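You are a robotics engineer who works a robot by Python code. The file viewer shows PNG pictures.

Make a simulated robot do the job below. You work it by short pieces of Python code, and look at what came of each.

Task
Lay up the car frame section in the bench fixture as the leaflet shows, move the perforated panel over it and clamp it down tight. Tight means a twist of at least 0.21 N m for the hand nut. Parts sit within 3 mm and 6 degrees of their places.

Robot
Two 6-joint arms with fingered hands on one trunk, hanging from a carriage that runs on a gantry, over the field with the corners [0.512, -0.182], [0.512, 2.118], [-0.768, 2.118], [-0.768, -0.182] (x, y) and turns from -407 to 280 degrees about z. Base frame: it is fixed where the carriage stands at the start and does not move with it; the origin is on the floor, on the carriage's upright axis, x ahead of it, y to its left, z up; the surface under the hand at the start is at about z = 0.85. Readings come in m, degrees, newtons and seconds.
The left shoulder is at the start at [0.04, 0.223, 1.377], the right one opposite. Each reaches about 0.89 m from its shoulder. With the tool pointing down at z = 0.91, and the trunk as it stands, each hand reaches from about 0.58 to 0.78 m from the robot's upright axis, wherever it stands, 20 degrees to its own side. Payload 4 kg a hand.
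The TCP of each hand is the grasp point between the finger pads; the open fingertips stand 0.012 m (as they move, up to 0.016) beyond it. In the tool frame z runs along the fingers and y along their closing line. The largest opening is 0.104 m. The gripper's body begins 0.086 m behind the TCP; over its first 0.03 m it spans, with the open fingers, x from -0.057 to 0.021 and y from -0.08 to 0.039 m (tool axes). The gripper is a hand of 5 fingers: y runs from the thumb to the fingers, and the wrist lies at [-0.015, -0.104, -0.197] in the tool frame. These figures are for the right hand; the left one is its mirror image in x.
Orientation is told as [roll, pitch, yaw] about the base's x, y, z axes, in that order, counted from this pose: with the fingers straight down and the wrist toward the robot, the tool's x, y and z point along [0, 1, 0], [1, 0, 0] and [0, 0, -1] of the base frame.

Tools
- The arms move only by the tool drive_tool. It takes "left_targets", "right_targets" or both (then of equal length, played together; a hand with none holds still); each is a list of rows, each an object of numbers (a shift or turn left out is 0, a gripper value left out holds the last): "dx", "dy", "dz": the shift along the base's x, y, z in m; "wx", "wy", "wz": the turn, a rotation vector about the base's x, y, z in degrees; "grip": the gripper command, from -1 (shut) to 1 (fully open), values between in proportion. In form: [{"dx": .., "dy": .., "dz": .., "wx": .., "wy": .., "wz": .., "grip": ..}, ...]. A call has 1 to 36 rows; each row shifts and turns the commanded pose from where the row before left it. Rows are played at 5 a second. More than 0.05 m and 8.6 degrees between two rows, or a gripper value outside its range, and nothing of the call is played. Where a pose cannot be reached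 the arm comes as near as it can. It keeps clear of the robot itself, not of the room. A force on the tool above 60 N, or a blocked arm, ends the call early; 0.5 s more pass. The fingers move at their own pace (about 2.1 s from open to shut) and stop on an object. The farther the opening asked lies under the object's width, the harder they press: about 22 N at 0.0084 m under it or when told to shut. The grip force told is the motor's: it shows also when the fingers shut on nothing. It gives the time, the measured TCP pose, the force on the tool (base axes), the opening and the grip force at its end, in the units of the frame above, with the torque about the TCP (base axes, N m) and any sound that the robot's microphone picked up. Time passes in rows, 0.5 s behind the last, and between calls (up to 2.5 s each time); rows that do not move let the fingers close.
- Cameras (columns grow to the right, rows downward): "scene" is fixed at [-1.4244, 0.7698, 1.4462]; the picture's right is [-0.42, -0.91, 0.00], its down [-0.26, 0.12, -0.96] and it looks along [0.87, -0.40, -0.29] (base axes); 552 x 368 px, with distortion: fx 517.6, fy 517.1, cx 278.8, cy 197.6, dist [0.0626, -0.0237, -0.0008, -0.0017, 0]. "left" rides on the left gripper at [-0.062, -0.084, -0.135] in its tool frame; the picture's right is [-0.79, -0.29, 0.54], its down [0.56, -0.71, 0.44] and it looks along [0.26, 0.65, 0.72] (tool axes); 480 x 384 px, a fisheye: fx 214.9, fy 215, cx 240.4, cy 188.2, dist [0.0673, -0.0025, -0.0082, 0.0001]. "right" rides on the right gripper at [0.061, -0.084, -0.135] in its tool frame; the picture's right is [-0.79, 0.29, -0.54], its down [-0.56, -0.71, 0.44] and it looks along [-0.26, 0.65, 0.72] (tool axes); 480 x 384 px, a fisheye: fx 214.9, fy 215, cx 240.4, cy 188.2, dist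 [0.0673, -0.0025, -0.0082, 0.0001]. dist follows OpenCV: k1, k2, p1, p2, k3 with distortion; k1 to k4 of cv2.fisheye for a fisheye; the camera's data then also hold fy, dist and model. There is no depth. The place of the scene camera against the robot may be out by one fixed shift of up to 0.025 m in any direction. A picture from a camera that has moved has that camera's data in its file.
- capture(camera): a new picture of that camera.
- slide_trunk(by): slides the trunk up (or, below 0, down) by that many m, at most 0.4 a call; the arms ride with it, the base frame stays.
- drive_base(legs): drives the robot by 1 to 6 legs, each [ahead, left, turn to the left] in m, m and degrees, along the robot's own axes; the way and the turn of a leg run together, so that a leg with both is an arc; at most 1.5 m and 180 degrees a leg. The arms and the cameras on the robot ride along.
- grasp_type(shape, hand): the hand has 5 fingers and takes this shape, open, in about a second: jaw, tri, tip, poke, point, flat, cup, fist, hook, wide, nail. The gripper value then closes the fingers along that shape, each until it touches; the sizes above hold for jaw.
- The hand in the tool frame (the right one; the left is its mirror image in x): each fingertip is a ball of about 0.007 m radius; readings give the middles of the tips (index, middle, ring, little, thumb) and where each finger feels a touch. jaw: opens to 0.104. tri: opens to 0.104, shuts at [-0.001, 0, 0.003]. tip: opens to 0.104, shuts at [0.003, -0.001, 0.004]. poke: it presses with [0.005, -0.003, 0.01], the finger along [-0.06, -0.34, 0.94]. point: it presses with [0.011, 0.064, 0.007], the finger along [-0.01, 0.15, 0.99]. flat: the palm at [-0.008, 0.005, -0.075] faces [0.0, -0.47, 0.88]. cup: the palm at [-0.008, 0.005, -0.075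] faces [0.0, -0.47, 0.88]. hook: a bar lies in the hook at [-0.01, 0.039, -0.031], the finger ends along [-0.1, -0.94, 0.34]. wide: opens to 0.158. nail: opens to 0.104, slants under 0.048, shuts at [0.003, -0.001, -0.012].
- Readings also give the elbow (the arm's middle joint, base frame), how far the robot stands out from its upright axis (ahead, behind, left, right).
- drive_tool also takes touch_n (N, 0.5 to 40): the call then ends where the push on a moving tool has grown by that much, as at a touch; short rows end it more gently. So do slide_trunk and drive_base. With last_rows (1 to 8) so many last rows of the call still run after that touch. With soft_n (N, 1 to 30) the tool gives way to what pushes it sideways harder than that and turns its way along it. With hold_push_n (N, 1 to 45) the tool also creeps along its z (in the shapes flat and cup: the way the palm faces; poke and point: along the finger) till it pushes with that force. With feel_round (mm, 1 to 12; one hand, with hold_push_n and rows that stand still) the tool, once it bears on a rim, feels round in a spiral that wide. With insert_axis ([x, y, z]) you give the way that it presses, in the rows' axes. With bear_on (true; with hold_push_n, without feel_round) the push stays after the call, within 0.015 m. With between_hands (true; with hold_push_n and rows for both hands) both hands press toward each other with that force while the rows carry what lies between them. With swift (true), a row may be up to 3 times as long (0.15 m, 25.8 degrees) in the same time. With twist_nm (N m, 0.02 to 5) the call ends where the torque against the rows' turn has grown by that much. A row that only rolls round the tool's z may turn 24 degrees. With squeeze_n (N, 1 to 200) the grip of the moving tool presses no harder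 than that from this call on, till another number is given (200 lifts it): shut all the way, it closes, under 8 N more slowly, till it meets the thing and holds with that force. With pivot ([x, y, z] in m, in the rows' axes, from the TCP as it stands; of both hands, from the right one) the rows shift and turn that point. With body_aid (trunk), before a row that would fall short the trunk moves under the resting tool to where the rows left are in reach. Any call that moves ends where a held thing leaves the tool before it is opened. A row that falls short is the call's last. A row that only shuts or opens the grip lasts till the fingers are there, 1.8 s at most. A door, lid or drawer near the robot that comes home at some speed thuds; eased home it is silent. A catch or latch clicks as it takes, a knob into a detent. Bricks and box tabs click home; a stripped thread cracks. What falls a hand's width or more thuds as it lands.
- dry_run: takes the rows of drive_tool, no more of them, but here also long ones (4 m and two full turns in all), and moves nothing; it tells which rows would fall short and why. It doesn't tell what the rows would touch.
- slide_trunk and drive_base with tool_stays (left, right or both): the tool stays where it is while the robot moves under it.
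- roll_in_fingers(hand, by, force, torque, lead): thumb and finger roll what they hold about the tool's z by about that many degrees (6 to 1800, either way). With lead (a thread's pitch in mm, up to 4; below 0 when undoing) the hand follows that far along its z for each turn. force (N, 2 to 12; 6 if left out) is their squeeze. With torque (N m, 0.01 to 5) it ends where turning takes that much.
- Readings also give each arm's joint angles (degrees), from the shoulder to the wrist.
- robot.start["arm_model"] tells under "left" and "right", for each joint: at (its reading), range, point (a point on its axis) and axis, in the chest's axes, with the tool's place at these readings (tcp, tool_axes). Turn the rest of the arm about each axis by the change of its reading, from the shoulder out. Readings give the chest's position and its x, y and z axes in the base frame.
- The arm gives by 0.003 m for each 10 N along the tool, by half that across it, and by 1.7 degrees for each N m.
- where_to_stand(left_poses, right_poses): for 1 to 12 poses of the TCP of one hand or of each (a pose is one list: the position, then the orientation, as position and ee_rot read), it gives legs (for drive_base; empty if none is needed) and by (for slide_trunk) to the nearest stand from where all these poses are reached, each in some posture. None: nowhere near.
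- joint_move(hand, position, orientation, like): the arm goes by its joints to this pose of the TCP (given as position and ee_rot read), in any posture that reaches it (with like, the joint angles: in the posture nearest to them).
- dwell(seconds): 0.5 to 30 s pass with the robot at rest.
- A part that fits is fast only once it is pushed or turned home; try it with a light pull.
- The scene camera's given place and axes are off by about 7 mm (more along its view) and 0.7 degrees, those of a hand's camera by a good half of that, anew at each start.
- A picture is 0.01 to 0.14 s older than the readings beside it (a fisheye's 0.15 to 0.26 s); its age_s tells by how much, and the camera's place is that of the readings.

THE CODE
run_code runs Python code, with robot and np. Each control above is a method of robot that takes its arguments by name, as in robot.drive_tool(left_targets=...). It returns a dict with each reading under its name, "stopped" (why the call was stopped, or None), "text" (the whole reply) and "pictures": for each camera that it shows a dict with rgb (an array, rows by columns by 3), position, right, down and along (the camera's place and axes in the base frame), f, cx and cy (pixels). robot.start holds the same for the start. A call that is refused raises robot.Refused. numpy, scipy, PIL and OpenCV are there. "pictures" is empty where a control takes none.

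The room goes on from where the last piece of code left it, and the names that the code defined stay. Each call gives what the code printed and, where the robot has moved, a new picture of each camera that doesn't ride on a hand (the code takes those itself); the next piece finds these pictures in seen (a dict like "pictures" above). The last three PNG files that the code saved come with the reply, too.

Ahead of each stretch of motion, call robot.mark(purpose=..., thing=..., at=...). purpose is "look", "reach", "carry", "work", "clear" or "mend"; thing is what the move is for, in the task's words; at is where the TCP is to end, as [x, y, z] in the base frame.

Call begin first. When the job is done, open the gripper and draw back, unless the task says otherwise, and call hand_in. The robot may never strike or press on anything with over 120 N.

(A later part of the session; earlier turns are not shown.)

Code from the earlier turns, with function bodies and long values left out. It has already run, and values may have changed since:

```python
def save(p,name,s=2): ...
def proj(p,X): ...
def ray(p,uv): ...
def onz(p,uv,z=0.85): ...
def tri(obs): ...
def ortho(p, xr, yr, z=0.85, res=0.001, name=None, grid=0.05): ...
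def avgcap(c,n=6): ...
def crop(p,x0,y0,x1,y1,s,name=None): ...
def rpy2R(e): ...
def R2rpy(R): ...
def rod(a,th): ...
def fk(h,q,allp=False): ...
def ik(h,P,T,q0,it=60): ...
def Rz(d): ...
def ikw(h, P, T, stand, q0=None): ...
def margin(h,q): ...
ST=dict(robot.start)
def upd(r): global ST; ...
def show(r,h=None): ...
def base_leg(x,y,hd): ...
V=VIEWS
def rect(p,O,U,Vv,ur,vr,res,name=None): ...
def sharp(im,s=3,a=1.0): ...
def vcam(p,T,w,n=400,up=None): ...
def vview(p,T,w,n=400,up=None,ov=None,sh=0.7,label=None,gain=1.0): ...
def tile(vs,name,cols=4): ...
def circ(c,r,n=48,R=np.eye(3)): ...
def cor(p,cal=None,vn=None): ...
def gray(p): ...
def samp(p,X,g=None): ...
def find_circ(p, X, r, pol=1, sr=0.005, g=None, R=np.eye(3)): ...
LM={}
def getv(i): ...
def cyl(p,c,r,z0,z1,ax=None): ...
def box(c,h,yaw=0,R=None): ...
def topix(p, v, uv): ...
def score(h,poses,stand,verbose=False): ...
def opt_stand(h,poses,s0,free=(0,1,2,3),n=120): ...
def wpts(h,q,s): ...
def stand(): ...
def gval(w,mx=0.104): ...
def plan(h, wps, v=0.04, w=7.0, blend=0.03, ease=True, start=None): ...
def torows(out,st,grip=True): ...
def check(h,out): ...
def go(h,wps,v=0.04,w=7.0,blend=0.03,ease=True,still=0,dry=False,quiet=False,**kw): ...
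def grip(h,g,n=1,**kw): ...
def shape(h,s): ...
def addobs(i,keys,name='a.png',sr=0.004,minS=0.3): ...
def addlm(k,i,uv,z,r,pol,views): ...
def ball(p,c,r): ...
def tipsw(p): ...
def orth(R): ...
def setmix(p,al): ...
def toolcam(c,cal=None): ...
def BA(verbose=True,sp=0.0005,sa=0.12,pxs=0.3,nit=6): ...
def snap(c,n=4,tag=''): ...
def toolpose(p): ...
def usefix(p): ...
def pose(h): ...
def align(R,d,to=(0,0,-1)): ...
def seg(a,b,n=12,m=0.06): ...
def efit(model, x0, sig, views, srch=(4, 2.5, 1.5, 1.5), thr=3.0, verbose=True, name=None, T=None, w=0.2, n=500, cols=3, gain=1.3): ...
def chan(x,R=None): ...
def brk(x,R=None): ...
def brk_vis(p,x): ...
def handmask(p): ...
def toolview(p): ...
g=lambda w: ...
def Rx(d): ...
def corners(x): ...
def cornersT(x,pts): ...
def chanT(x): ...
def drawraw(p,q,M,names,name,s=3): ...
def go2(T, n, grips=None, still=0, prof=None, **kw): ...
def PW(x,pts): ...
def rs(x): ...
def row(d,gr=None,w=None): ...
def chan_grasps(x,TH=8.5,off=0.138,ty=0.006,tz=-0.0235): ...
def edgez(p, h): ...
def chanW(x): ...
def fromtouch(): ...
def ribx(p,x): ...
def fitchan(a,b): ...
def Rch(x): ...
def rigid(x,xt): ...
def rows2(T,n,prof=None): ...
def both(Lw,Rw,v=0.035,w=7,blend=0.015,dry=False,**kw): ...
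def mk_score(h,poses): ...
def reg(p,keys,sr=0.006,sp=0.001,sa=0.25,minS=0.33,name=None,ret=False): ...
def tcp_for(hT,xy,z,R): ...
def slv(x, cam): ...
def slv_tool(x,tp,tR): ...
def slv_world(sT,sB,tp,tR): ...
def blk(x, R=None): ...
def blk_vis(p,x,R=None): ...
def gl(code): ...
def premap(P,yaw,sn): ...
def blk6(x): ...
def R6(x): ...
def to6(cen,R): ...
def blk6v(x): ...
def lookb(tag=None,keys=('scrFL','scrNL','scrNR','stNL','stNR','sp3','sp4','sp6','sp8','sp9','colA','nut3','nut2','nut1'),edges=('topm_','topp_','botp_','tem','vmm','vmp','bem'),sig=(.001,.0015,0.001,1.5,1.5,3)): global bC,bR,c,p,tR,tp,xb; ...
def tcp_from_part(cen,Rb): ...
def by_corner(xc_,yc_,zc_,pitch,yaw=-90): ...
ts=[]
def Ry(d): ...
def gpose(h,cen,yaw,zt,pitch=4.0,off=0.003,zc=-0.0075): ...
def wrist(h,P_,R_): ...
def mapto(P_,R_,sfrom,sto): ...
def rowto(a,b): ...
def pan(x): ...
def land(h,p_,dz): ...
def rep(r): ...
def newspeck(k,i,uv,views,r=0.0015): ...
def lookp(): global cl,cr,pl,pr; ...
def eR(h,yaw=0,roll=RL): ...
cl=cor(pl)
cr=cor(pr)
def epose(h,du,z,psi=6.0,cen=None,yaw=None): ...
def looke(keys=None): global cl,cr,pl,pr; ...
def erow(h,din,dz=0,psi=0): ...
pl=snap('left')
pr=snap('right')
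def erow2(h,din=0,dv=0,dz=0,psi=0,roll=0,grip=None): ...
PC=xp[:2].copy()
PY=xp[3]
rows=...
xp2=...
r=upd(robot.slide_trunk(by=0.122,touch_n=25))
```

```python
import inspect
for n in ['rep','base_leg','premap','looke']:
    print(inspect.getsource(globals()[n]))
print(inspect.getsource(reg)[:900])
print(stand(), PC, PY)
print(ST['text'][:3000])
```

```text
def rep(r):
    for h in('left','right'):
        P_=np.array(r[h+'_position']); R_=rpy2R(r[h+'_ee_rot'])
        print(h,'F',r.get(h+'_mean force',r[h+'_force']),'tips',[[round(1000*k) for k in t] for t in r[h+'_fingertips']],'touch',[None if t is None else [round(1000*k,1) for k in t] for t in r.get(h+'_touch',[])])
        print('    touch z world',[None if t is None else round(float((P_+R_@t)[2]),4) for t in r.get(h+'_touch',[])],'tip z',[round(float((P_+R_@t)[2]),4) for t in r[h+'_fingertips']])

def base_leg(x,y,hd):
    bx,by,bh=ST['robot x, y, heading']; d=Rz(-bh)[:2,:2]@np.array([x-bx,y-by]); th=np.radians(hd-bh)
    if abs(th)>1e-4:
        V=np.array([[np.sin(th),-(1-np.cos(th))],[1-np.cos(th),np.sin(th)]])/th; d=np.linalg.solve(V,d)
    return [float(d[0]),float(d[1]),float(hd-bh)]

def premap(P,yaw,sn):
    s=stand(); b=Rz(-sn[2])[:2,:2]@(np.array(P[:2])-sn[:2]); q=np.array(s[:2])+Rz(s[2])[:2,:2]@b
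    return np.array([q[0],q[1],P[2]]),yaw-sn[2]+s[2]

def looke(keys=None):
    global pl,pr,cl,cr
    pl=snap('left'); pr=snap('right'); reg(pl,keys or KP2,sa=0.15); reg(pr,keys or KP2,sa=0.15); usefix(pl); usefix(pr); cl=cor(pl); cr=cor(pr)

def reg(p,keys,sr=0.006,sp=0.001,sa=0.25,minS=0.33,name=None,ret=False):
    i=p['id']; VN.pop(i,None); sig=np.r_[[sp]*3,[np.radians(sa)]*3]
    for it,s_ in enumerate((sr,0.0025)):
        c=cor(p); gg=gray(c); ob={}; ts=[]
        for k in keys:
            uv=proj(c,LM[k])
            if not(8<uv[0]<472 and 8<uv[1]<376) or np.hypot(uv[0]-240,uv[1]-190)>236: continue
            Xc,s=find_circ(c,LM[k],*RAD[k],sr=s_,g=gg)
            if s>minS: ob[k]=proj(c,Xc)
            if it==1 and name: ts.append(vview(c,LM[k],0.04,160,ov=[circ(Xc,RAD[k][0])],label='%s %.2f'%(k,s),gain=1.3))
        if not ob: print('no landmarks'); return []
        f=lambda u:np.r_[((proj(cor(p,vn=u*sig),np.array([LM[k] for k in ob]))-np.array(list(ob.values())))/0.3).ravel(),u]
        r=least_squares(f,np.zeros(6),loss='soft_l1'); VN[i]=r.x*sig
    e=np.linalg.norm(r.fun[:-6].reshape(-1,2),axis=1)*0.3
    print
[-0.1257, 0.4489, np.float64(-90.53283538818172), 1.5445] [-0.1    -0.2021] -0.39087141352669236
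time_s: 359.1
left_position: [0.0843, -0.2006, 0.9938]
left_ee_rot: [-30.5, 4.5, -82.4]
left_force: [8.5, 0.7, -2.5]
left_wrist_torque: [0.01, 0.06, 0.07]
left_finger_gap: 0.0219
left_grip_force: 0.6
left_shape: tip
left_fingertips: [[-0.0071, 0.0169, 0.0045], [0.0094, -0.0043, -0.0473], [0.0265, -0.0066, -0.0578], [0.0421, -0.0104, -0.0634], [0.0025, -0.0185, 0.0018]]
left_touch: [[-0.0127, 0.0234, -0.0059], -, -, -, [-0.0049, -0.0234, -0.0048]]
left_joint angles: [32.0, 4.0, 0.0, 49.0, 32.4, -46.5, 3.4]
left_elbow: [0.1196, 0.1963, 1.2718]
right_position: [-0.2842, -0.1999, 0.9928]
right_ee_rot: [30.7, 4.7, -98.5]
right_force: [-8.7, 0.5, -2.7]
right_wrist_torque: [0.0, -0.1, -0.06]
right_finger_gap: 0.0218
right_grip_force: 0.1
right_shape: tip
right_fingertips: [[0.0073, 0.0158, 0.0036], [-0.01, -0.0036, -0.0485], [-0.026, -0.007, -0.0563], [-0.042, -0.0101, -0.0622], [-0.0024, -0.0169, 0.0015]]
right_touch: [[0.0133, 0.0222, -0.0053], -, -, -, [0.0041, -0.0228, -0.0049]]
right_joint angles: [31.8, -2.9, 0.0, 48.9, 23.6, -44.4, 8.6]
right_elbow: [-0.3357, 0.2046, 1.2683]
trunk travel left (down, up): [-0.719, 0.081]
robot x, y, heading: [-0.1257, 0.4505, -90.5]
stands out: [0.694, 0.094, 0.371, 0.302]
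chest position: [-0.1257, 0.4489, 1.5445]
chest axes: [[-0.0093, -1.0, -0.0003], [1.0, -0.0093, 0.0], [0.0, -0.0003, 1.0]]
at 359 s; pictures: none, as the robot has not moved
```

```python
robot.mark(purpose='carry',thing='perforated panel',at=[0.355,0.001,0.994])
off=Rz(0.4)[:2,:2]@np.array([-0.1005+0.1257,-0.1984-0.4505]); tb=np.array([0.171,0.0027])-off
leg=base_leg(tb[0],tb[1],-90.1); print(tb,leg)
r=upd(robot.drive_base(legs=[leg],touch_n=15)); show(r); rep(r); print(r['stopped'],ST['robot x, y, heading'])
pl=snap('left'); pr=snap('right'); save(pl,'l.png'); save(pr,'r.png')
```

```text
[0.1413 0.6514] [-0.20230376358675486, 0.2659154063721914, 0.4000000000000057]
stopped: None; time_s: 366.6; robot x, y, heading: [0.1513, 0.6444, -89.9]; chest position: [0.15, 0.6443, 1.5449]; left_position: [0.3689, -0.0016, 0.9927]; left_ee_rot: [-30.4, 4.6, -81.8]; left_force: [8.3, 0.2, -3.2]; left_wrist_torque: [-0.03, 0.06, 0.11]; left_finger_gap: 0.022; left_grip_force: 0.1; left_joint angles: [32.0, 4.0, 0.0, 49.2, 32.3, -46.6, 3.5]; right_position: [-0.0001, -0.0048, 0.9927]; right_ee_rot: [30.5, 4.7, -97.8]; right_force: [-9.0, -0.8, -1.8]; right_wrist_torque: [-0.01, -0.05, -0.07]; right_finger_gap: 0.0222; right_grip_force: 0.5; right_joint angles: [31.8, -2.9, 0.0, 49.0, 23.6, -44.5, 8.6]
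  + left_touch [[-0.0129, 0.0251, -0.0072], None, None, None, [-0.005, -0.023, -0.0054]]
  + right_touch [[0.0123, 0.0217, -0.0061], None, None, None, [0.004, -0.0229, -0.0045]]
left F [8.3, 0.2, -3.2] tips [[-7, 17, 4], [9, -4, -47], [26, -7, -58], [42, -10, -63], [2, -18, 2]] touch [[-12.9, 25.1, -7.2], None, None, None, [-5.0, -23.0, -5.4]]
    touch z world [1.0034, None, None, None, 1.0017] tip z [0.9911, 1.029, 1.0296, 1.0268, 0.9914]
right F [-9.0, -0.8, -1.8] tips [[7, 16, 4], [-10, -4, -48], [-26, -7, -56], [-42, -10, -62], [-2, -18, 2]] touch [[12.3, 21.7, -6.1], None, None, None, [4.0, -22.9, -4.5]]
    touch z world [1.0024, None, None, None, 1.0005] tip z [0.992, 1.0296, 1.0285, 1.0257, 0.9915]
None [0.1513, 0.6444, -89.9]
at 367 s; pictures: scene, l.png, r.png
```

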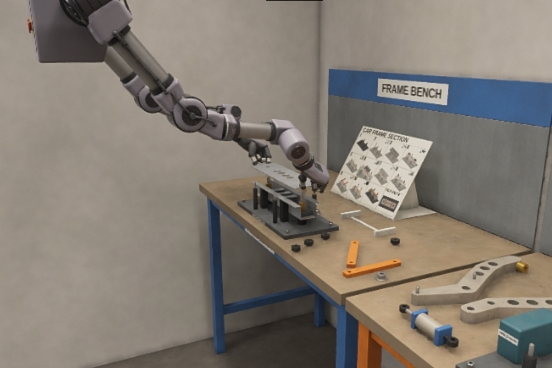

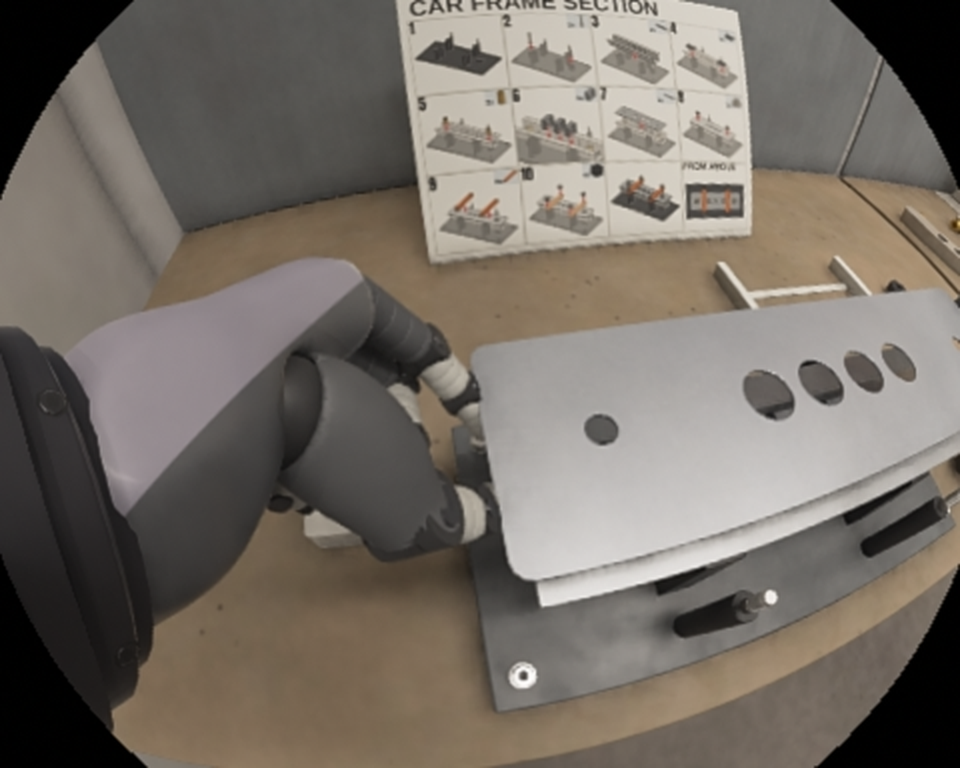

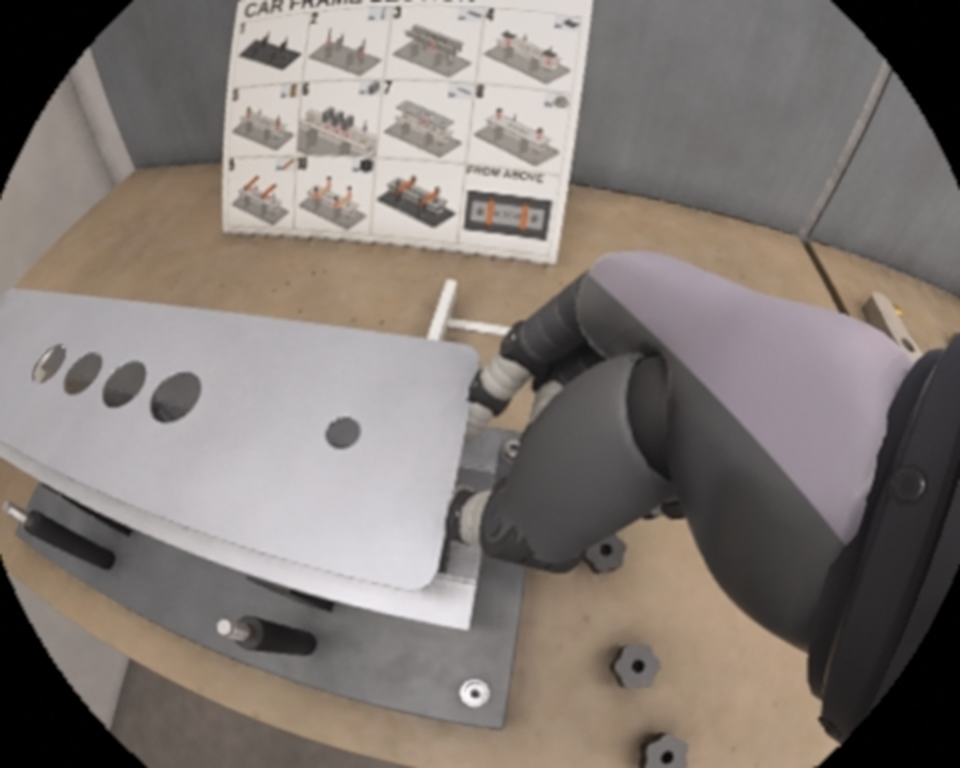

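```python
KF=['scrNL','scrNR','stNL','stNR','scrFR','sp1','sp2','sp3','sp4','sp6','sp8','sp9','nut1','nut2','nut3','sq1','sq2','sq3']
pl=snap('left'); pr=snap('right')
KL=['scrNL','stNL','stNR','sp1','sp2','sp6','sp8','sp9']; KR=['scrNR','stNL','stNR','nut1','nut2','nut3','sp6','sp8','sp9']
t1=reg(pl,KL,sa=0.2,name='x',ret=True); t2=reg(pr,KR,sa=0.2,name='x',ret=True); usefix(pl); usefix(pr); cl=cor(pl); cr=cor(pr)
tile(t1+t2,'reg.png',9)
xp=efit(pan,[0.1844,-0.002,1.003,0.2,-2.2,0],[.004,.004,.003,1,2,0.5],[(cl,['Nc','Fc','hL','L','b3','b2','b1']),(cr,['Nc','Fc','hR','R','b0','b1','b2'])],name='fit.png',w=0.3,n=700,cols=2)
M=pan(xp); print('holes',M['hL'][:-1].mean(0),M['hR'][:-1].mean(0))
```

```text
reg 145 [ 0.6   0.16  0.25 -0.01 -0.13 -0.01] {'scrNL': 0.1, 'stNL': 0.1, 'sp1': 0.1, 'sp2': 0.1, 'sp6': 0.3, 'sp8': 0.1, 'sp9': 0.2}
reg 146 [ 0.88 -0.04 -0.1   0.   -0.06  0.01] {'scrNR': 0.2, 'stNR': 0.0, 'nut1': 0.0, 'nut2': 0.1}
true pose [ 0.3688 -0.0013  0.9926] [-30.2818   4.5748 -81.7888] read [0.3689, -0.0016, 0.9927] [-30.4, 4.6, -81.8]
true pose [ 0.0011 -0.0057  0.993 ] [ 30.555    4.7555 -97.7646] read [-0.0001, -0.0048, 0.9927] [30.5, 4.7, -97.8]
fit [ 0.1848 -0.0017  1.0039  0.6666 -2.2741 -0.2574] n 250 med px 0.30
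holes [ 0.3198 -0.0002  1.0045] [ 0.0498 -0.0033  1.0033]
at 367 s; pictures: reg.png, fit.png
```

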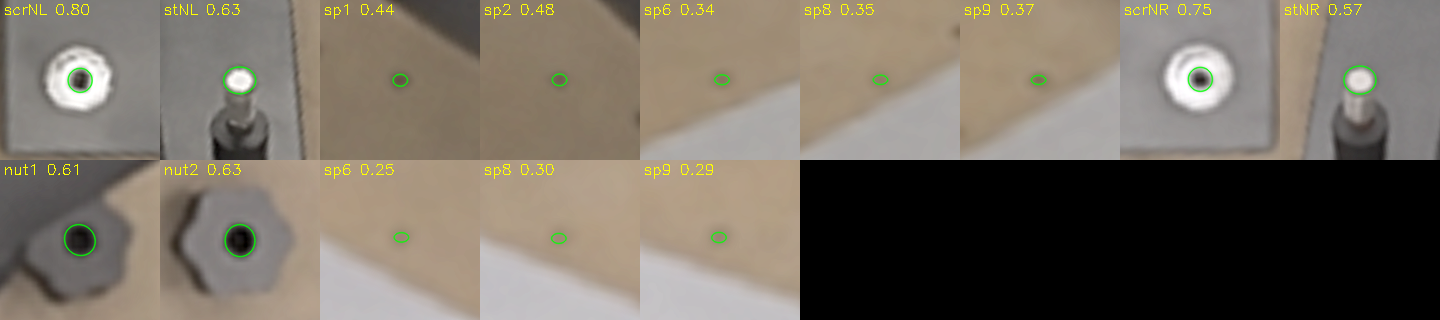

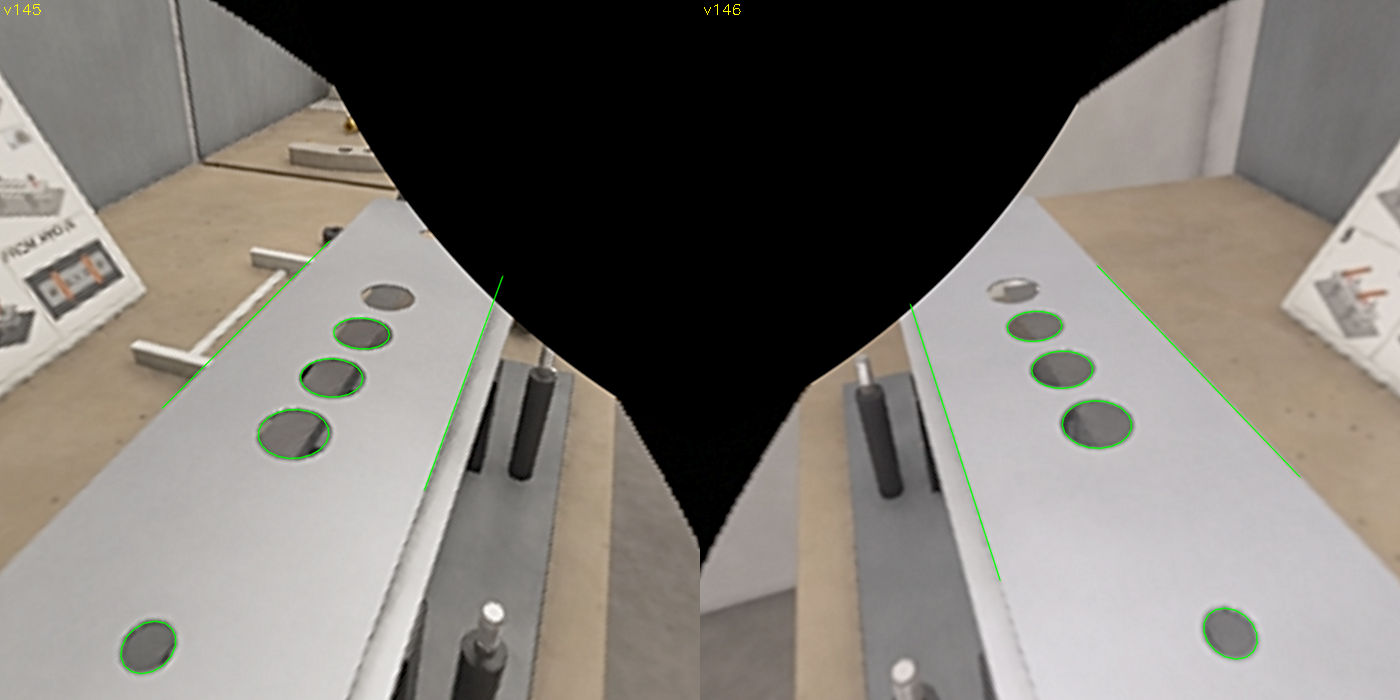

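```python
wts=[0.15,0.3,0.3,0.18,0.07]
Lr=[dict(dx=-0.0139*w,dy=0.0023*w,dz=-0.0205*w,wz=-0.66*w) for w in wts]+[dict(dx=0)]*2
Rr=[dict(dx=-0.0139*w,dy=0.0066*w,dz=-0.0195*w,wz=-0.66*w) for w in wts]+[dict(dx=0)]*2
r=upd(robot.drive_tool(left_targets=Lr,right_targets=Rr)); show(r); rep(r)
def lookpan(x0):
    global pl,pr,cl,cr
    pl=snap('left'); pr=snap('right')
    reg(pl,KL,sa=0.2); reg(pr,KR,sa=0.2); usefix(pl); usefix(pr); cl=cor(pl); cr=cor(pr)
    xp=efit(pan,x0,[.004,.004,.003,1,2,0.5],[(cl,['Nc','Fc','hL','L','b3','b2','b1']),(cr,['Nc','Fc','hR','R','b0','b1','b2'])],name='fit.png',w=0.3,n=700,cols=2)
    M=pan(xp); print('holes',M['hL'][:-1].mean(0),M['hR'][:-1].mean(0)); return xp
xp=lookpan([0.171,0.0027,0.984,0,-2.2,0])
```

```text
stopped: None; time_s: 368.1; robot x, y, heading: [0.1513, 0.6444, -89.9]; chest position: [0.1502, 0.6444, 1.5449]; left_position: [0.3549, 0.0003, 0.9732]; left_ee_rot: [-30.3, 4.6, -82.4]; left_force: [8.9, 0.2, -3.2]; left_wrist_torque: [0.03, 0.1, 0.09]; left_finger_gap: 0.022; left_grip_force: 0.6; left_joint angles: [33.8, 2.7, 0.0, 42.7, 33.4, -42.7, 0.1]; right_position: [-0.0136, 0.0022, 0.9728]; right_ee_rot: [30.5, 4.8, -98.6]; right_force: [-9.4, 0.3, -2.6]; right_wrist_torque: [0.0, -0.07, -0.08]; right_finger_gap: 0.0222; right_grip_force: 0.3; right_joint angles: [31.8, -1.5, 0.0, 45.6, 26.3, -41.5, 6.3]
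  + left_mean force [9.09, -0.21, -2.31]
  + left_touch [[-0.0132, 0.025, -0.0065], None, None, None, [-0.0045, -0.0229, -0.0046]]
  + right_mean force [-9.24, 0.38, -3.0]
  + right_touch [[0.0134, 0.0252, -0.007], None, None, None, [0.0048, -0.0235, -0.0054]]
  + left joints allow a turn about the tool's z of [10.0, -60.0]
  + right joints allow a turn about the tool's z of [60.0, -20.0]
left F [9.09, -0.21, -2.31] tips [[-7, 17, 4], [9, -4, -47], [26, -7, -58], [42, -10, -63], [2, -18, 2]] touch [[-13.2, 25.0, -6.5], None, None, None, [-4.5, -22.9, -4.6]]
    touch z world [0.9834, None, None, None, 0.9813] tip z [0.9715, 1.0095, 1.0101, 1.0074, 0.9719]
right F [-9.24, 0.38, -3.0] tips [[7, 17, 4], [-10, -4, -48], [-26, -7, -56], [-42, -10, -62], [-2, -18, 2]] touch [[13.4, 25.2, -7.0], None, None, None, [4.8, -23.5, -5.4]]
    touch z world [0.9835, None, None, None, 0.9818] tip z [0.9714, 1.0097, 1.0086, 1.0058, 0.9716]
reg 147 [-0.1  -0.08 -0.03 -0.04 -0.06 -0.06] {'scrNL': 0.1, 'stNL': 0.1, 'sp2': 0.2, 'sp6': 0.3, 'sp9': 0.2}
reg 148 [-0.13 -0.94  0.14 -0.02  0.01  0.07] {'scrNR': 0.1, 'stNR': 0.0, 'nut2': 0.1, 'nut3': 0.1}
true pose [ 0.3537 -0.0002  0.9735] [-30.216    4.543  -82.5243] read [0.3549, 0.0003, 0.9732] [-30.3, 4.6, -82.4]
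true pose [-0.0137  0.0002  0.9732] [ 30.4633   4.7957 -98.487 ] read [-0.0136, 0.0022, 0.9728] [30.5, 4.8, -98.6]
fit [ 0.1698  0.0018  0.9848 -0.1847 -1.8855 -0.2209] n 251 med px 0.30
holes [0.3048 0.0014 0.9853] [0.0348 0.0022 0.9842]
at 368 s; pictures: scene, fit.png
```

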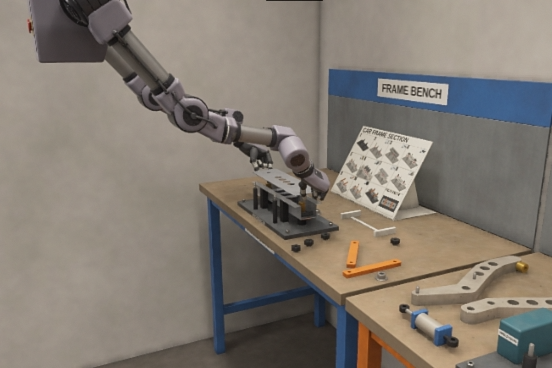

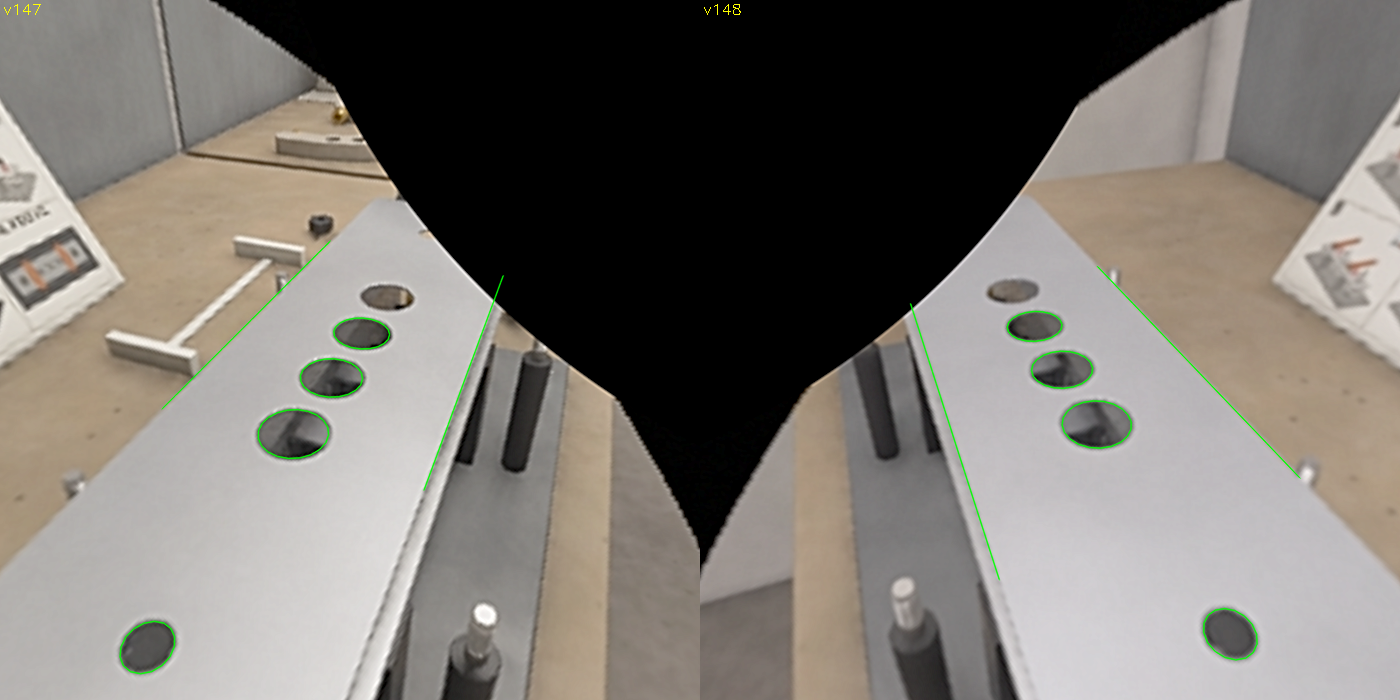

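```python
robot.mark(purpose='carry',thing='perforated panel',at=[0.355,0.001,0.934])
Lr=[dict(dx=0.0005,dy=0.0007,dz=-0.004)]*2+[dict(dz=-0.004)]*8
Rr=[dict(dx=0.0005,dy=0.0002,dz=-0.004)]*2+[dict(dz=-0.0039)]*8
r=upd(robot.drive_tool(left_targets=Lr,right_targets=Rr,touch_n=4)); show(r); rep(r)
xp=lookpan([0.171,0.0027,ST['left_position'][2]/2+ST['right_position'][2]/2+0.0115,0,-1.5,0])
```

```text
stopped: None; time_s: 370.3; robot x, y, heading: [0.1513, 0.6445, -89.9]; chest position: [0.1502, 0.6443, 1.5453]; left_position: [0.3572, 0.0023, 0.943]; left_ee_rot: [-30.4, 4.5, -82.4]; left_force: [6.5, 0.5, -1.7]; left_wrist_torque: [0.01, 0.09, 0.06]; left_finger_gap: 0.022; left_grip_force: 0.7; left_joint angles: [47.0, 3.6, 0.0, 12.7, 49.8, -30.6, -20.3]; right_position: [-0.0136, 0.0014, 0.9406]; right_ee_rot: [30.5, 4.6, -98.6]; right_force: [-7.7, -0.1, 0.3]; right_wrist_torque: [-0.04, -0.04, -0.09]; right_finger_gap: 0.0216; right_grip_force: 0.0; right_joint angles: [39.3, -1.0, 0.0, 26.4, 35.7, -31.4, -4.6]
  + left_touch [[-0.011, 0.0243, -0.0033], None, None, None, [-0.0036, -0.0232, -0.004]]
  + left hand out of reach, approached as far as the arm can row 9 (row 9: the arm is stretched; short by 0.005 m and 0.0 degrees)
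  + right_touch [[0.0119, 0.0236, -0.0024], None, None, None, [0.0049, -0.0232, -0.0047]]
  + left joints allow a turn about the tool's z of [0.0, -10.0]
  + right joints allow a turn about the tool's z of [30.0, 0.0]
left F [6.5, 0.5, -1.7] tips [[-6, 15, 4], [9, -4, -47], [26, -7, -58], [42, -10, -63], [2, -18, 2]] touch [[-11.0, 24.3, -3.3], None, None, None, [-3.6, -23.2, -4.0]]
    touch z world [0.9495, None, None, None, 0.9501] tip z [0.942, 0.9793, 0.9798, 0.9771, 0.9419]
right F [-7.7, -0.1, 0.3] tips [[7, 16, 5], [-10, -4, -48], [-26, -7, -56], [-42, -10, -62], [-2, -18, 2]] touch [[11.9, 23.6, -2.4], None, None, None, [4.9, -23.2, -4.7]]
    touch z world [0.9468, None, None, None, 0.949] tip z [0.9387, 0.9775, 0.9764, 0.9736, 0.9394]
reg 149 [-0.38  0.9  -0.2  -0.08 -0.06 -0.12] {'scrNL': 0.2, 'stNL': 0.2, 'sp8': 0.1, 'sp9': 0.0}
reg 150 [ 0.88 -0.54  1.34 -0.01 -0.02  0.08] {'scrNR': 0.0, 'stNR': 0.1, 'nut2': 0.1}
true pose [0.3552 0.0028 0.9424] [-30.3015   4.4463 -82.5192] read [0.3572, 0.0023, 0.943] [-30.4, 4.5, -82.4]
true pose [-0.0126  0.001   0.9418] [ 30.4777   4.6381 -98.4599] read [-0.0136, 0.0014, 0.9406] [30.5, 4.6, -98.6]
fit [ 0.171   0.0041  0.9533  0.1069 -2.472  -0.1671] n 242 med px 0.30
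holes [0.306  0.0043 0.9537] [0.036  0.0038 0.9529]
at 370 s; pictures: scene, fit.png
```

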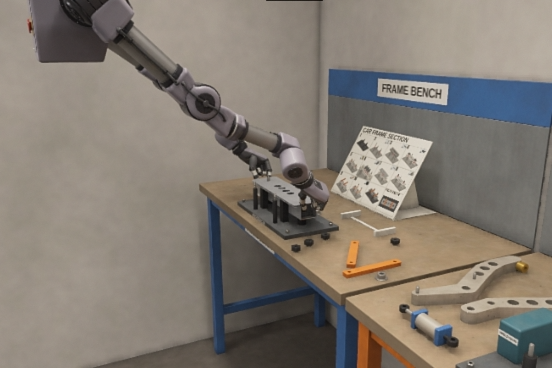

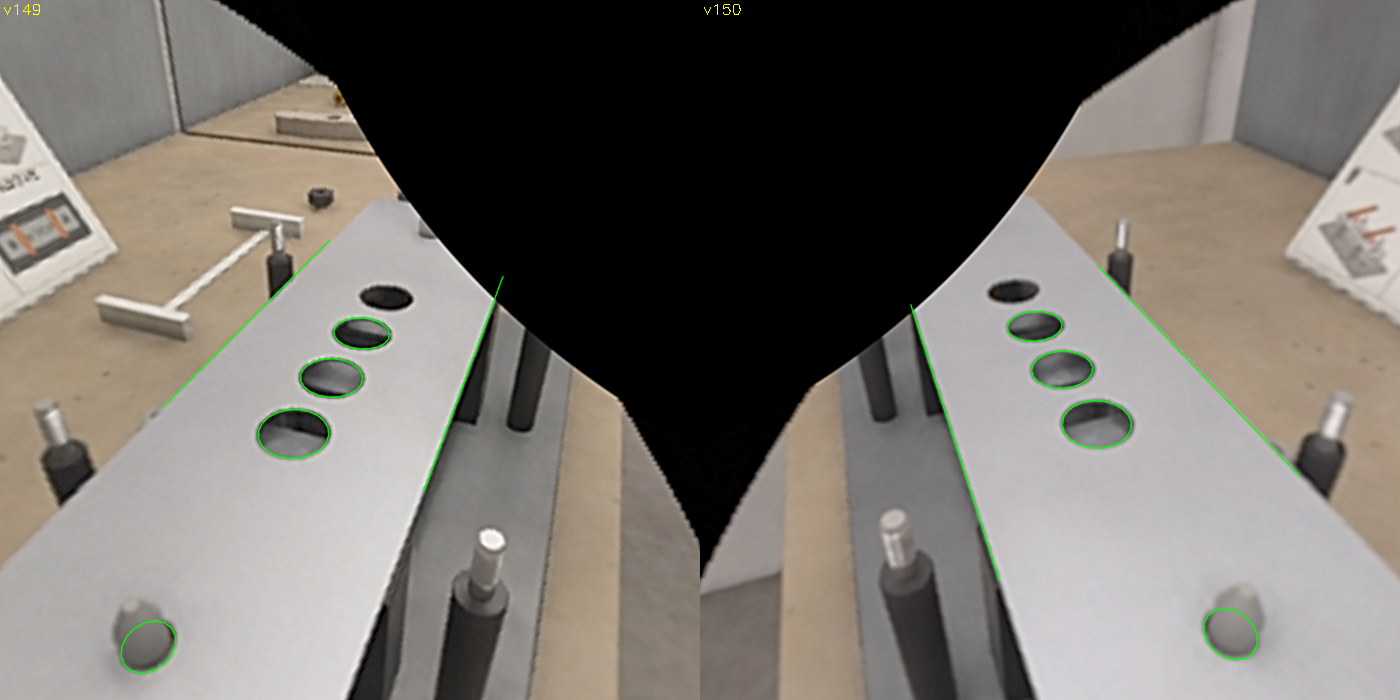

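```python
xp=lookpan([0.171,0.003,0.951,0,-1.5,0])
r=upd(robot.slide_trunk(by=-0.007,touch_n=4)); show(r); rep(r)
xp=lookpan([0.171,0.003,0.947,0,-0.5,0])
```

```text
reg 151 [-0.39  0.87 -0.17 -0.09 -0.04 -0.14] {'scrNL': 0.2, 'stNL': 0.2, 'sp9': 0.1}
reg 152 [ 0.88 -0.54  1.32 -0.01 -0.02  0.08] {'scrNR': 0.0, 'stNR': 0.1, 'nut2': 0.1}
true pose [0.3552 0.0028 0.9424] [-30.3243   4.437  -82.5451] read [0.3572, 0.0023, 0.943] [-30.4, 4.5, -82.4]
true pose [-0.0126  0.001   0.9418] [ 30.4779   4.6394 -98.4615] read [-0.0136, 0.0014, 0.9406] [30.5, 4.6, -98.6]
fit [ 0.1709  0.0041  0.9534  0.0802 -2.4164 -0.0923] n 241 med px 0.28
holes [0.3059 0.0043 0.9536] [0.0359 0.0039 0.9532]
stopped: the force on the tool changed by as much as was asked; the commanded pose is now the measured one; time_s: 371.4; robot x, y, heading: [0.1513, 0.6444, -89.9]; chest position: [0.1517, 0.6442, 1.5417]; left_position: [0.3584, 0.0017, 0.9386]; left_ee_rot: [-30.3, 4.5, -82.3]; left_force: [3.8, 0.1, -2.2]; left_wrist_torque: [0.0, 0.01, 0.02]; left_finger_gap: 0.0219; left_grip_force: 0.2; left_joint angles: [46.9, 3.7, 0.0, 12.9, 49.5, -30.6, -20.1]; right_position: [-0.0148, 0.002, 0.9361]; right_ee_rot: [30.7, 4.7, -98.4]; right_force: [-4.2, -0.2, -2.4]; right_wrist_torque: [0.01, -0.03, 0.0]; right_finger_gap: 0.0226; right_grip_force: 0.1; right_joint angles: [39.3, -0.9, 0.0, 26.3, 36.0, -31.6, -5.0]
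  + left_touch [[-0.0127, 0.0225, -0.0034], None, None, None, [-0.006, -0.0225, -0.0034]]
  + right_touch [[0.0127, 0.0235, -0.0042], None, None, None, [0.0049, -0.023, -0.0038]]
left F [3.8, 0.1, -2.2] tips [[-6, 15, 4], [9, -4, -47], [26, -6, -56], [42, -10, -63], [2, -18, 2]] touch [[-12.7, 22.5, -3.4], None, None, None, [-6.0, -22.5, -3.4]]
    touch z world [0.9461, None, None, None, 0.9463] tip z [0.9376, 0.9749, 0.9746, 0.9728, 0.9375]
right F [-4.2, -0.2, -2.4] tips [[7, 18, 4], [-10, -4, -48], [-26, -7, -56], [-42, -10, -62], [-1, -18, 2]] touch [[12.7, 23.5, -4.2], None, None, None, [4.9, -23.0, -3.8]]
    touch z world [0.9442, None, None, None, 0.9437] tip z [0.9346, 0.9729, 0.9717, 0.9689, 0.9356]
reg 153 [-0.1   0.73  0.75 -0.06 -0.05  0.  ] {'scrNL': 0.3, 'stNL': 0.3, 'sp6': 0.3, 'sp9': 0.1}
reg 154 [ 0.35 -0.35 -0.11  0.02 -0.02 -0.04] {'scrNR': 0.0, 'stNR': 0.0, 'nut2': 0.0}
true pose [0.3571 0.0027 0.9396] [-30.2329   4.4649 -82.4066] read [0.3584, 0.0017, 0.9386] [-30.3, 4.5, -82.3]
true pose [-0.0139  0.0017  0.9357] [ 30.628    4.7824 -98.4347] read [-0.0148, 0.002, 0.9361] [30.7, 4.7, -98.4]
fit [ 0.1706  0.0037  0.9482 -0.0669 -0.6274 -0.3467] n 242 med px 0.20
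holes [0.3056 0.0035 0.949 ] [0.0356 0.0039 0.9474]
at 371 s; pictures: scene, fit.png
```

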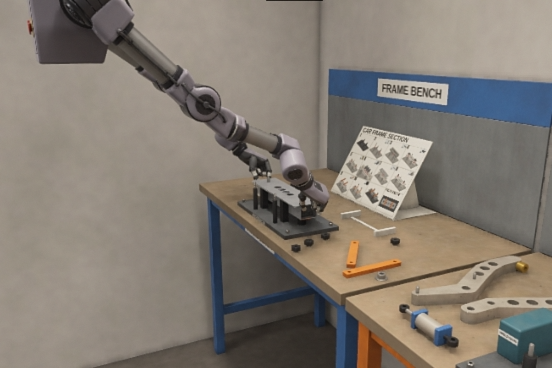

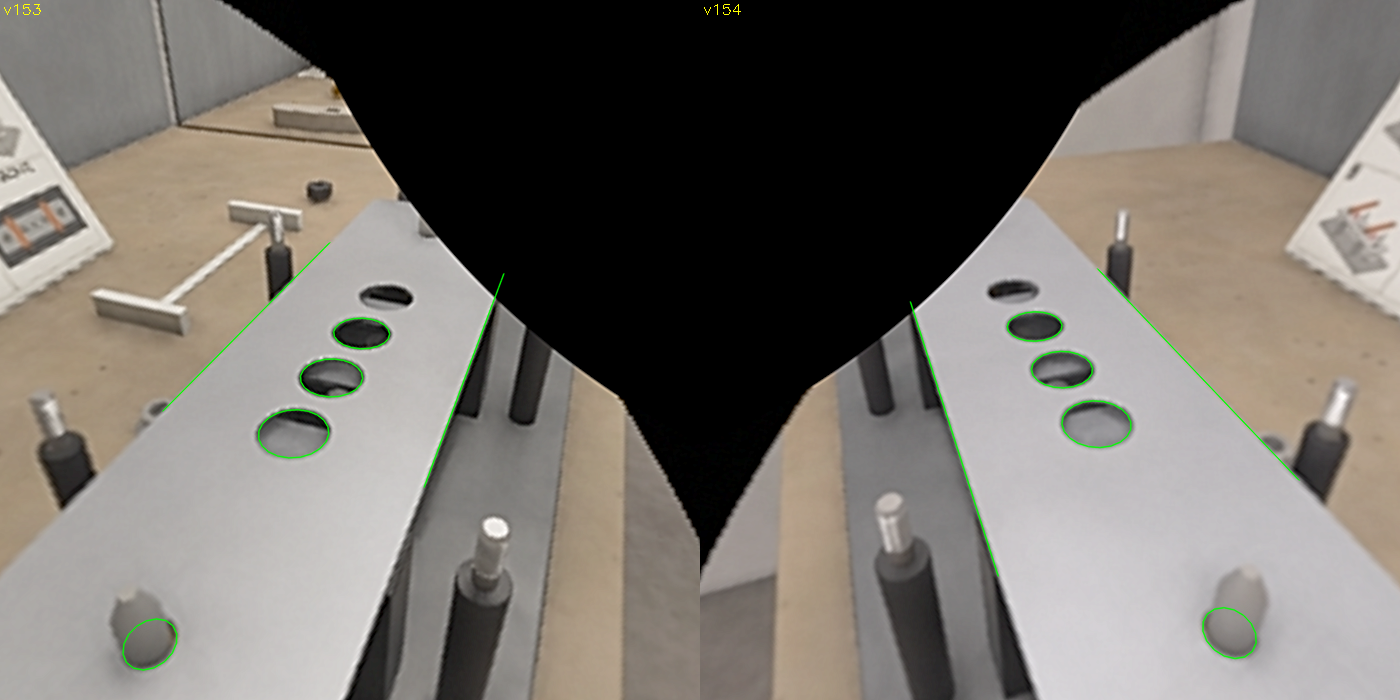

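```python
robot.mark(purpose='clear',thing='perforated panel',at=[0.385,0.002,0.99])
seq=[(-0.002,0.0),(-0.003,0.0008),(-0.004,0.002),(-0.005,0.006),(-0.005,0.014),(-0.004,0.018),(-0.002,0.01)]
Lr=[erow2('left',a,0,b) for a,b in seq]+[dict(dx=0)]*2; Rr=[erow2('right',a,0,b) for a,b in seq]+[dict(dx=0)]*2
print(robot.dry_run(left_targets=Lr,right_targets=Rr)['text'])
```

```text
every row is in reach
left fingertips at the last pose, as now bent (base frame): [[0.375, -0.015, 0.99], [0.413, 0.007, 1.028], [0.43, 0.012, 1.027], [0.447, 0.018, 1.025], [0.377, 0.019, 0.991]]
right fingertips at the last pose, as now bent (base frame): [[-0.033, -0.017, 0.986], [-0.071, 0.007, 1.024], [-0.088, 0.013, 1.023], [-0.105, 0.019, 1.021], [-0.036, 0.019, 0.987]]
at 371 s; pictures: scene
```

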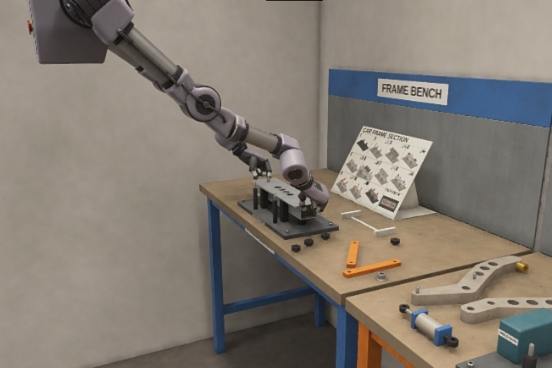

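```python
r=upd(robot.drive_tool(left_targets=Lr,right_targets=Rr)); show(r); rep(r)
xp=lookpan([0.171,0.003,0.9465,0,0,0]); save(pl,'l.png'); save(pr,'r.png')
```

```text
stopped: None; time_s: 373.4; robot x, y, heading: [0.1513, 0.6444, -89.9]; chest position: [0.1516, 0.6439, 1.5417]; left_position: [0.3803, 0.0013, 0.9906]; left_ee_rot: [-30.3, 4.3, -82.3]; left_force: [0.0, -0.6, 0.3]; left_wrist_torque: [0.0, 0.03, 0.04]; left_finger_gap: 0.0253; left_grip_force: 0.0; left_joint angles: [31.4, 5.3, 0.0, 50.3, 34.1, -47.7, 2.0]; right_position: [-0.0388, 0.0004, 0.9883]; right_ee_rot: [30.8, 4.7, -98.4]; right_force: [-0.3, 1.0, -0.3]; right_wrist_torque: [-0.01, 0.03, 0.02]; right_finger_gap: 0.0261; right_grip_force: 0.0; right_joint angles: [30.0, 0.9, 0.0, 51.8, 27.9, -46.2, 6.8]
  + left_mean force [-0.16, 0.39, 0.17]
  + right_mean force [0.19, 0.24, 0.24]
  + left joints allow a turn about the tool's z of [20.0, -70.0]
  + right joints allow a turn about the tool's z of [60.0, -30.0]
left F [-0.16, 0.39, 0.17] tips [[-7, 18, 4], [10, -4, -47], [27, -7, -55], [43, -10, -62], [0, -20, 2]] touch []
    touch z world [] tip z [0.9893, 1.0259, 1.0251, 1.0235, 0.9905]
right F [0.19, 0.24, 0.24] tips [[7, 18, 4], [-11, -3, -46], [-26, -6, -55], [-42, -10, -61], [0, -19, 2]] touch []
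    touch z world [] tip z [0.987, 1.0224, 1.0225, 1.0203, 0.9884]
reg 155 [ 0.09  0.45  0.17 -0.04 -0.04 -0.09] {'scrNL': 0.1, 'stNL': 0.1, 'sp1': 0.0, 'sp2': 0.1}
reg 156 [ 0.39  0.87  0.04  0.08 -0.02  0.01] {'scrNR': 0.2, 'stNR': 0.0, 'nut2': 0.0, 'nut3': 0.1}
true pose [0.3793 0.0022 0.991 ] [-30.2322   4.3256 -82.4689] read [0.3803, 0.0013, 0.9906] [-30.3, 4.3, -82.3]
true pose [-0.0382  0.0014  0.9884] [ 30.7068   4.807  -98.3472] read [-0.0388, 0.0004, 0.9883] [30.8, 4.7, -98.4]
fit [ 0.1702  0.0029  0.9466 -0.1428 -0.9318 -0.1006] n 253 med px 0.21
holes [0.3052 0.0026 0.9469] [0.0352 0.0033 0.9464]
at 373 s; pictures: scene, fit.png, l.png, r.png
```

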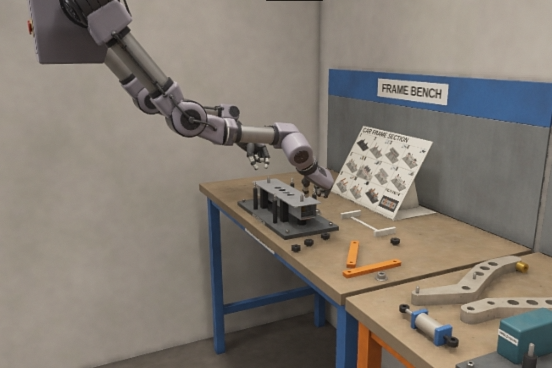

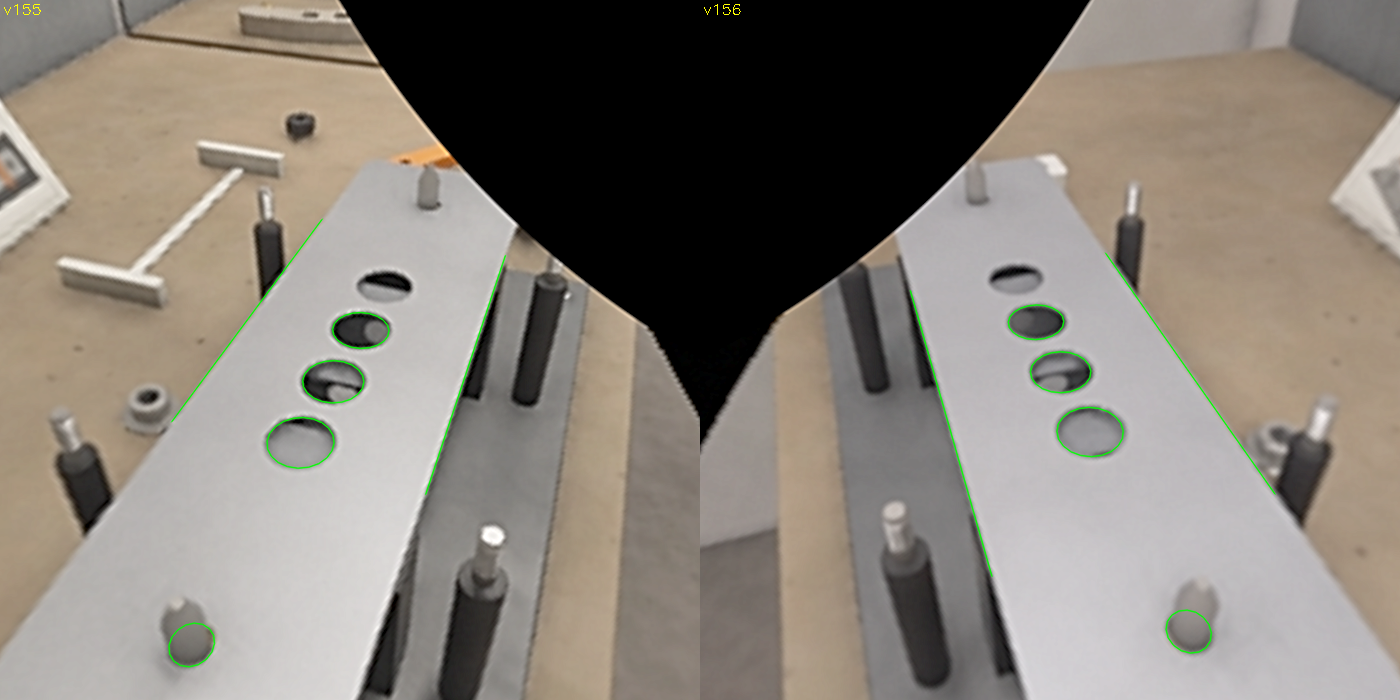

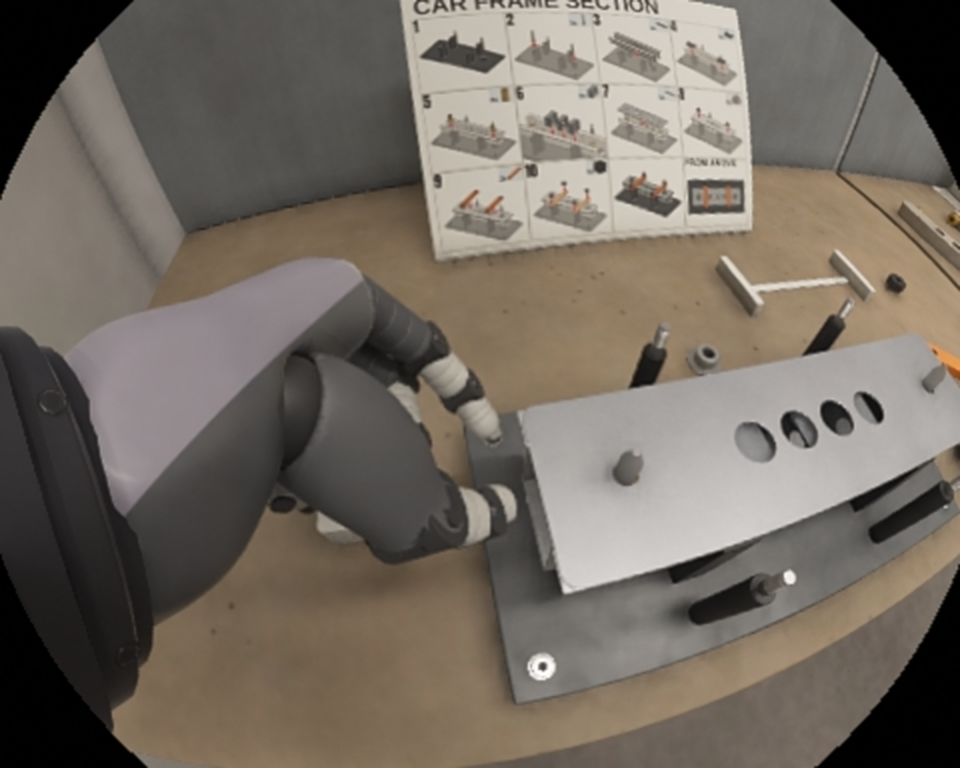

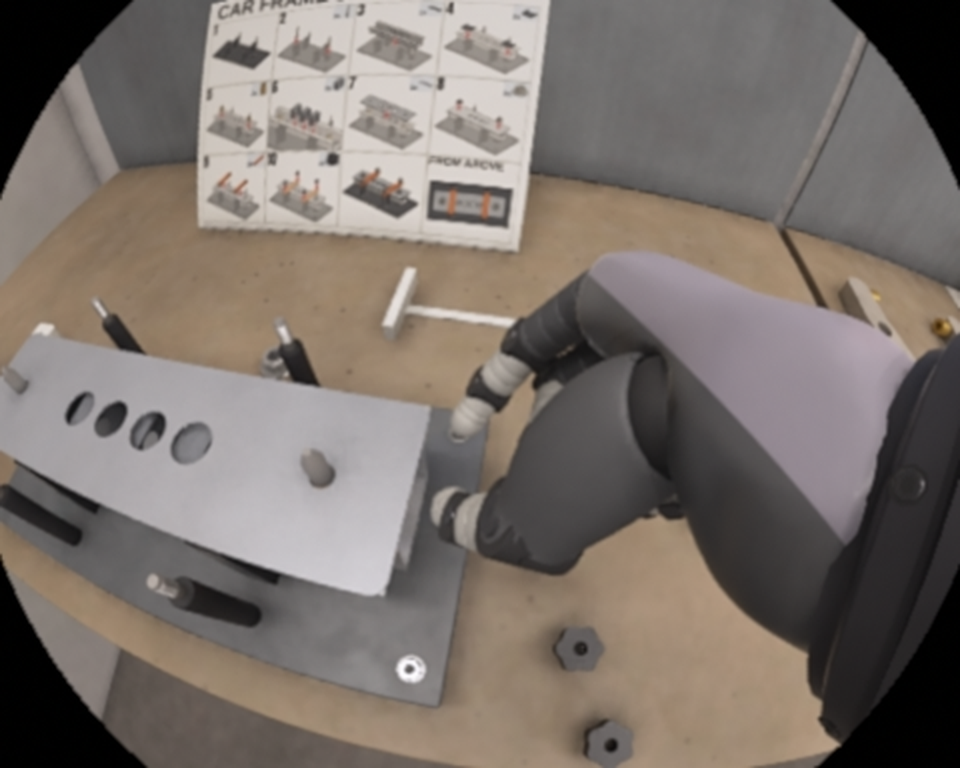

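```python
def bestviews(X,n=6,minang=0):
    out=[]
    for i,p in V.items():
        if p.get('cam') not in('left','right'): continue
        c=cor(p); uv=proj(c,np.array(X)); d=np.linalg.norm(np.array(X)-c['position'])
        if 20<uv[0]<460 and 20<uv[1]<364 and np.hypot(uv[0]-240,uv[1]-190)<225 and (np.array(X)-c['position'])@c['along']>0: out.append((round(d,3),i))
    return sorted(out)[:n]
for k,X in dict(colA=LM['colA'],colB=[-0.39,0,0.86],nut1=LM['nut1'],nut2=LM['nut2'],nut4=[-0.223,-0.184,0.86],barA=[-0.24,-0.02,0.86]).items(): print(k,bestviews(X,14))
ts=[vview(cor(V[i]),LM['colA']-[0,0,0.006],0.06,300,up=[0,0,1]) for d,i in bestviews(LM['colA'],20)]
tile(ts,'colA.png',5)
ts=[vview(cor(V[i]),[-0.39,0,0.858],0.12,300,up=[0,0,1]) for d,i in bestviews([-0.39,0,0.86],15)]
tile(ts,'colB.png',5)
ts=[vview(cor(V[i]),LM['nut1']-[0,0,0.006],0.06,300,up=[0,0,1]) for d,i in bestviews(LM['nut1'],60)[::3]]
tile(ts,'nut1.png',5)
```

```text
Traceback (most recent call last):
  File "code204", line 8, in <module>
    for k,X in dict(colA=LM['colA'],colB=[-0.39,0,0.86],nut1=LM['nut1'],nut2=LM['nut2'],nut4=[-0.223,-0.184,0.86],barA=[-0.24,-0.02,0.86]).items(): print(k,bestviews(X,14))
                                                                                                                                                            ~~~~~~~~~^^^^^^
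  File "code204", line 3, in bestviews
    for i,p in V.items():
               ^^^^^^^
AttributeError: 'list' object has no attribute 'items'
at 373 s; pictures: none, as the robot has not moved
```

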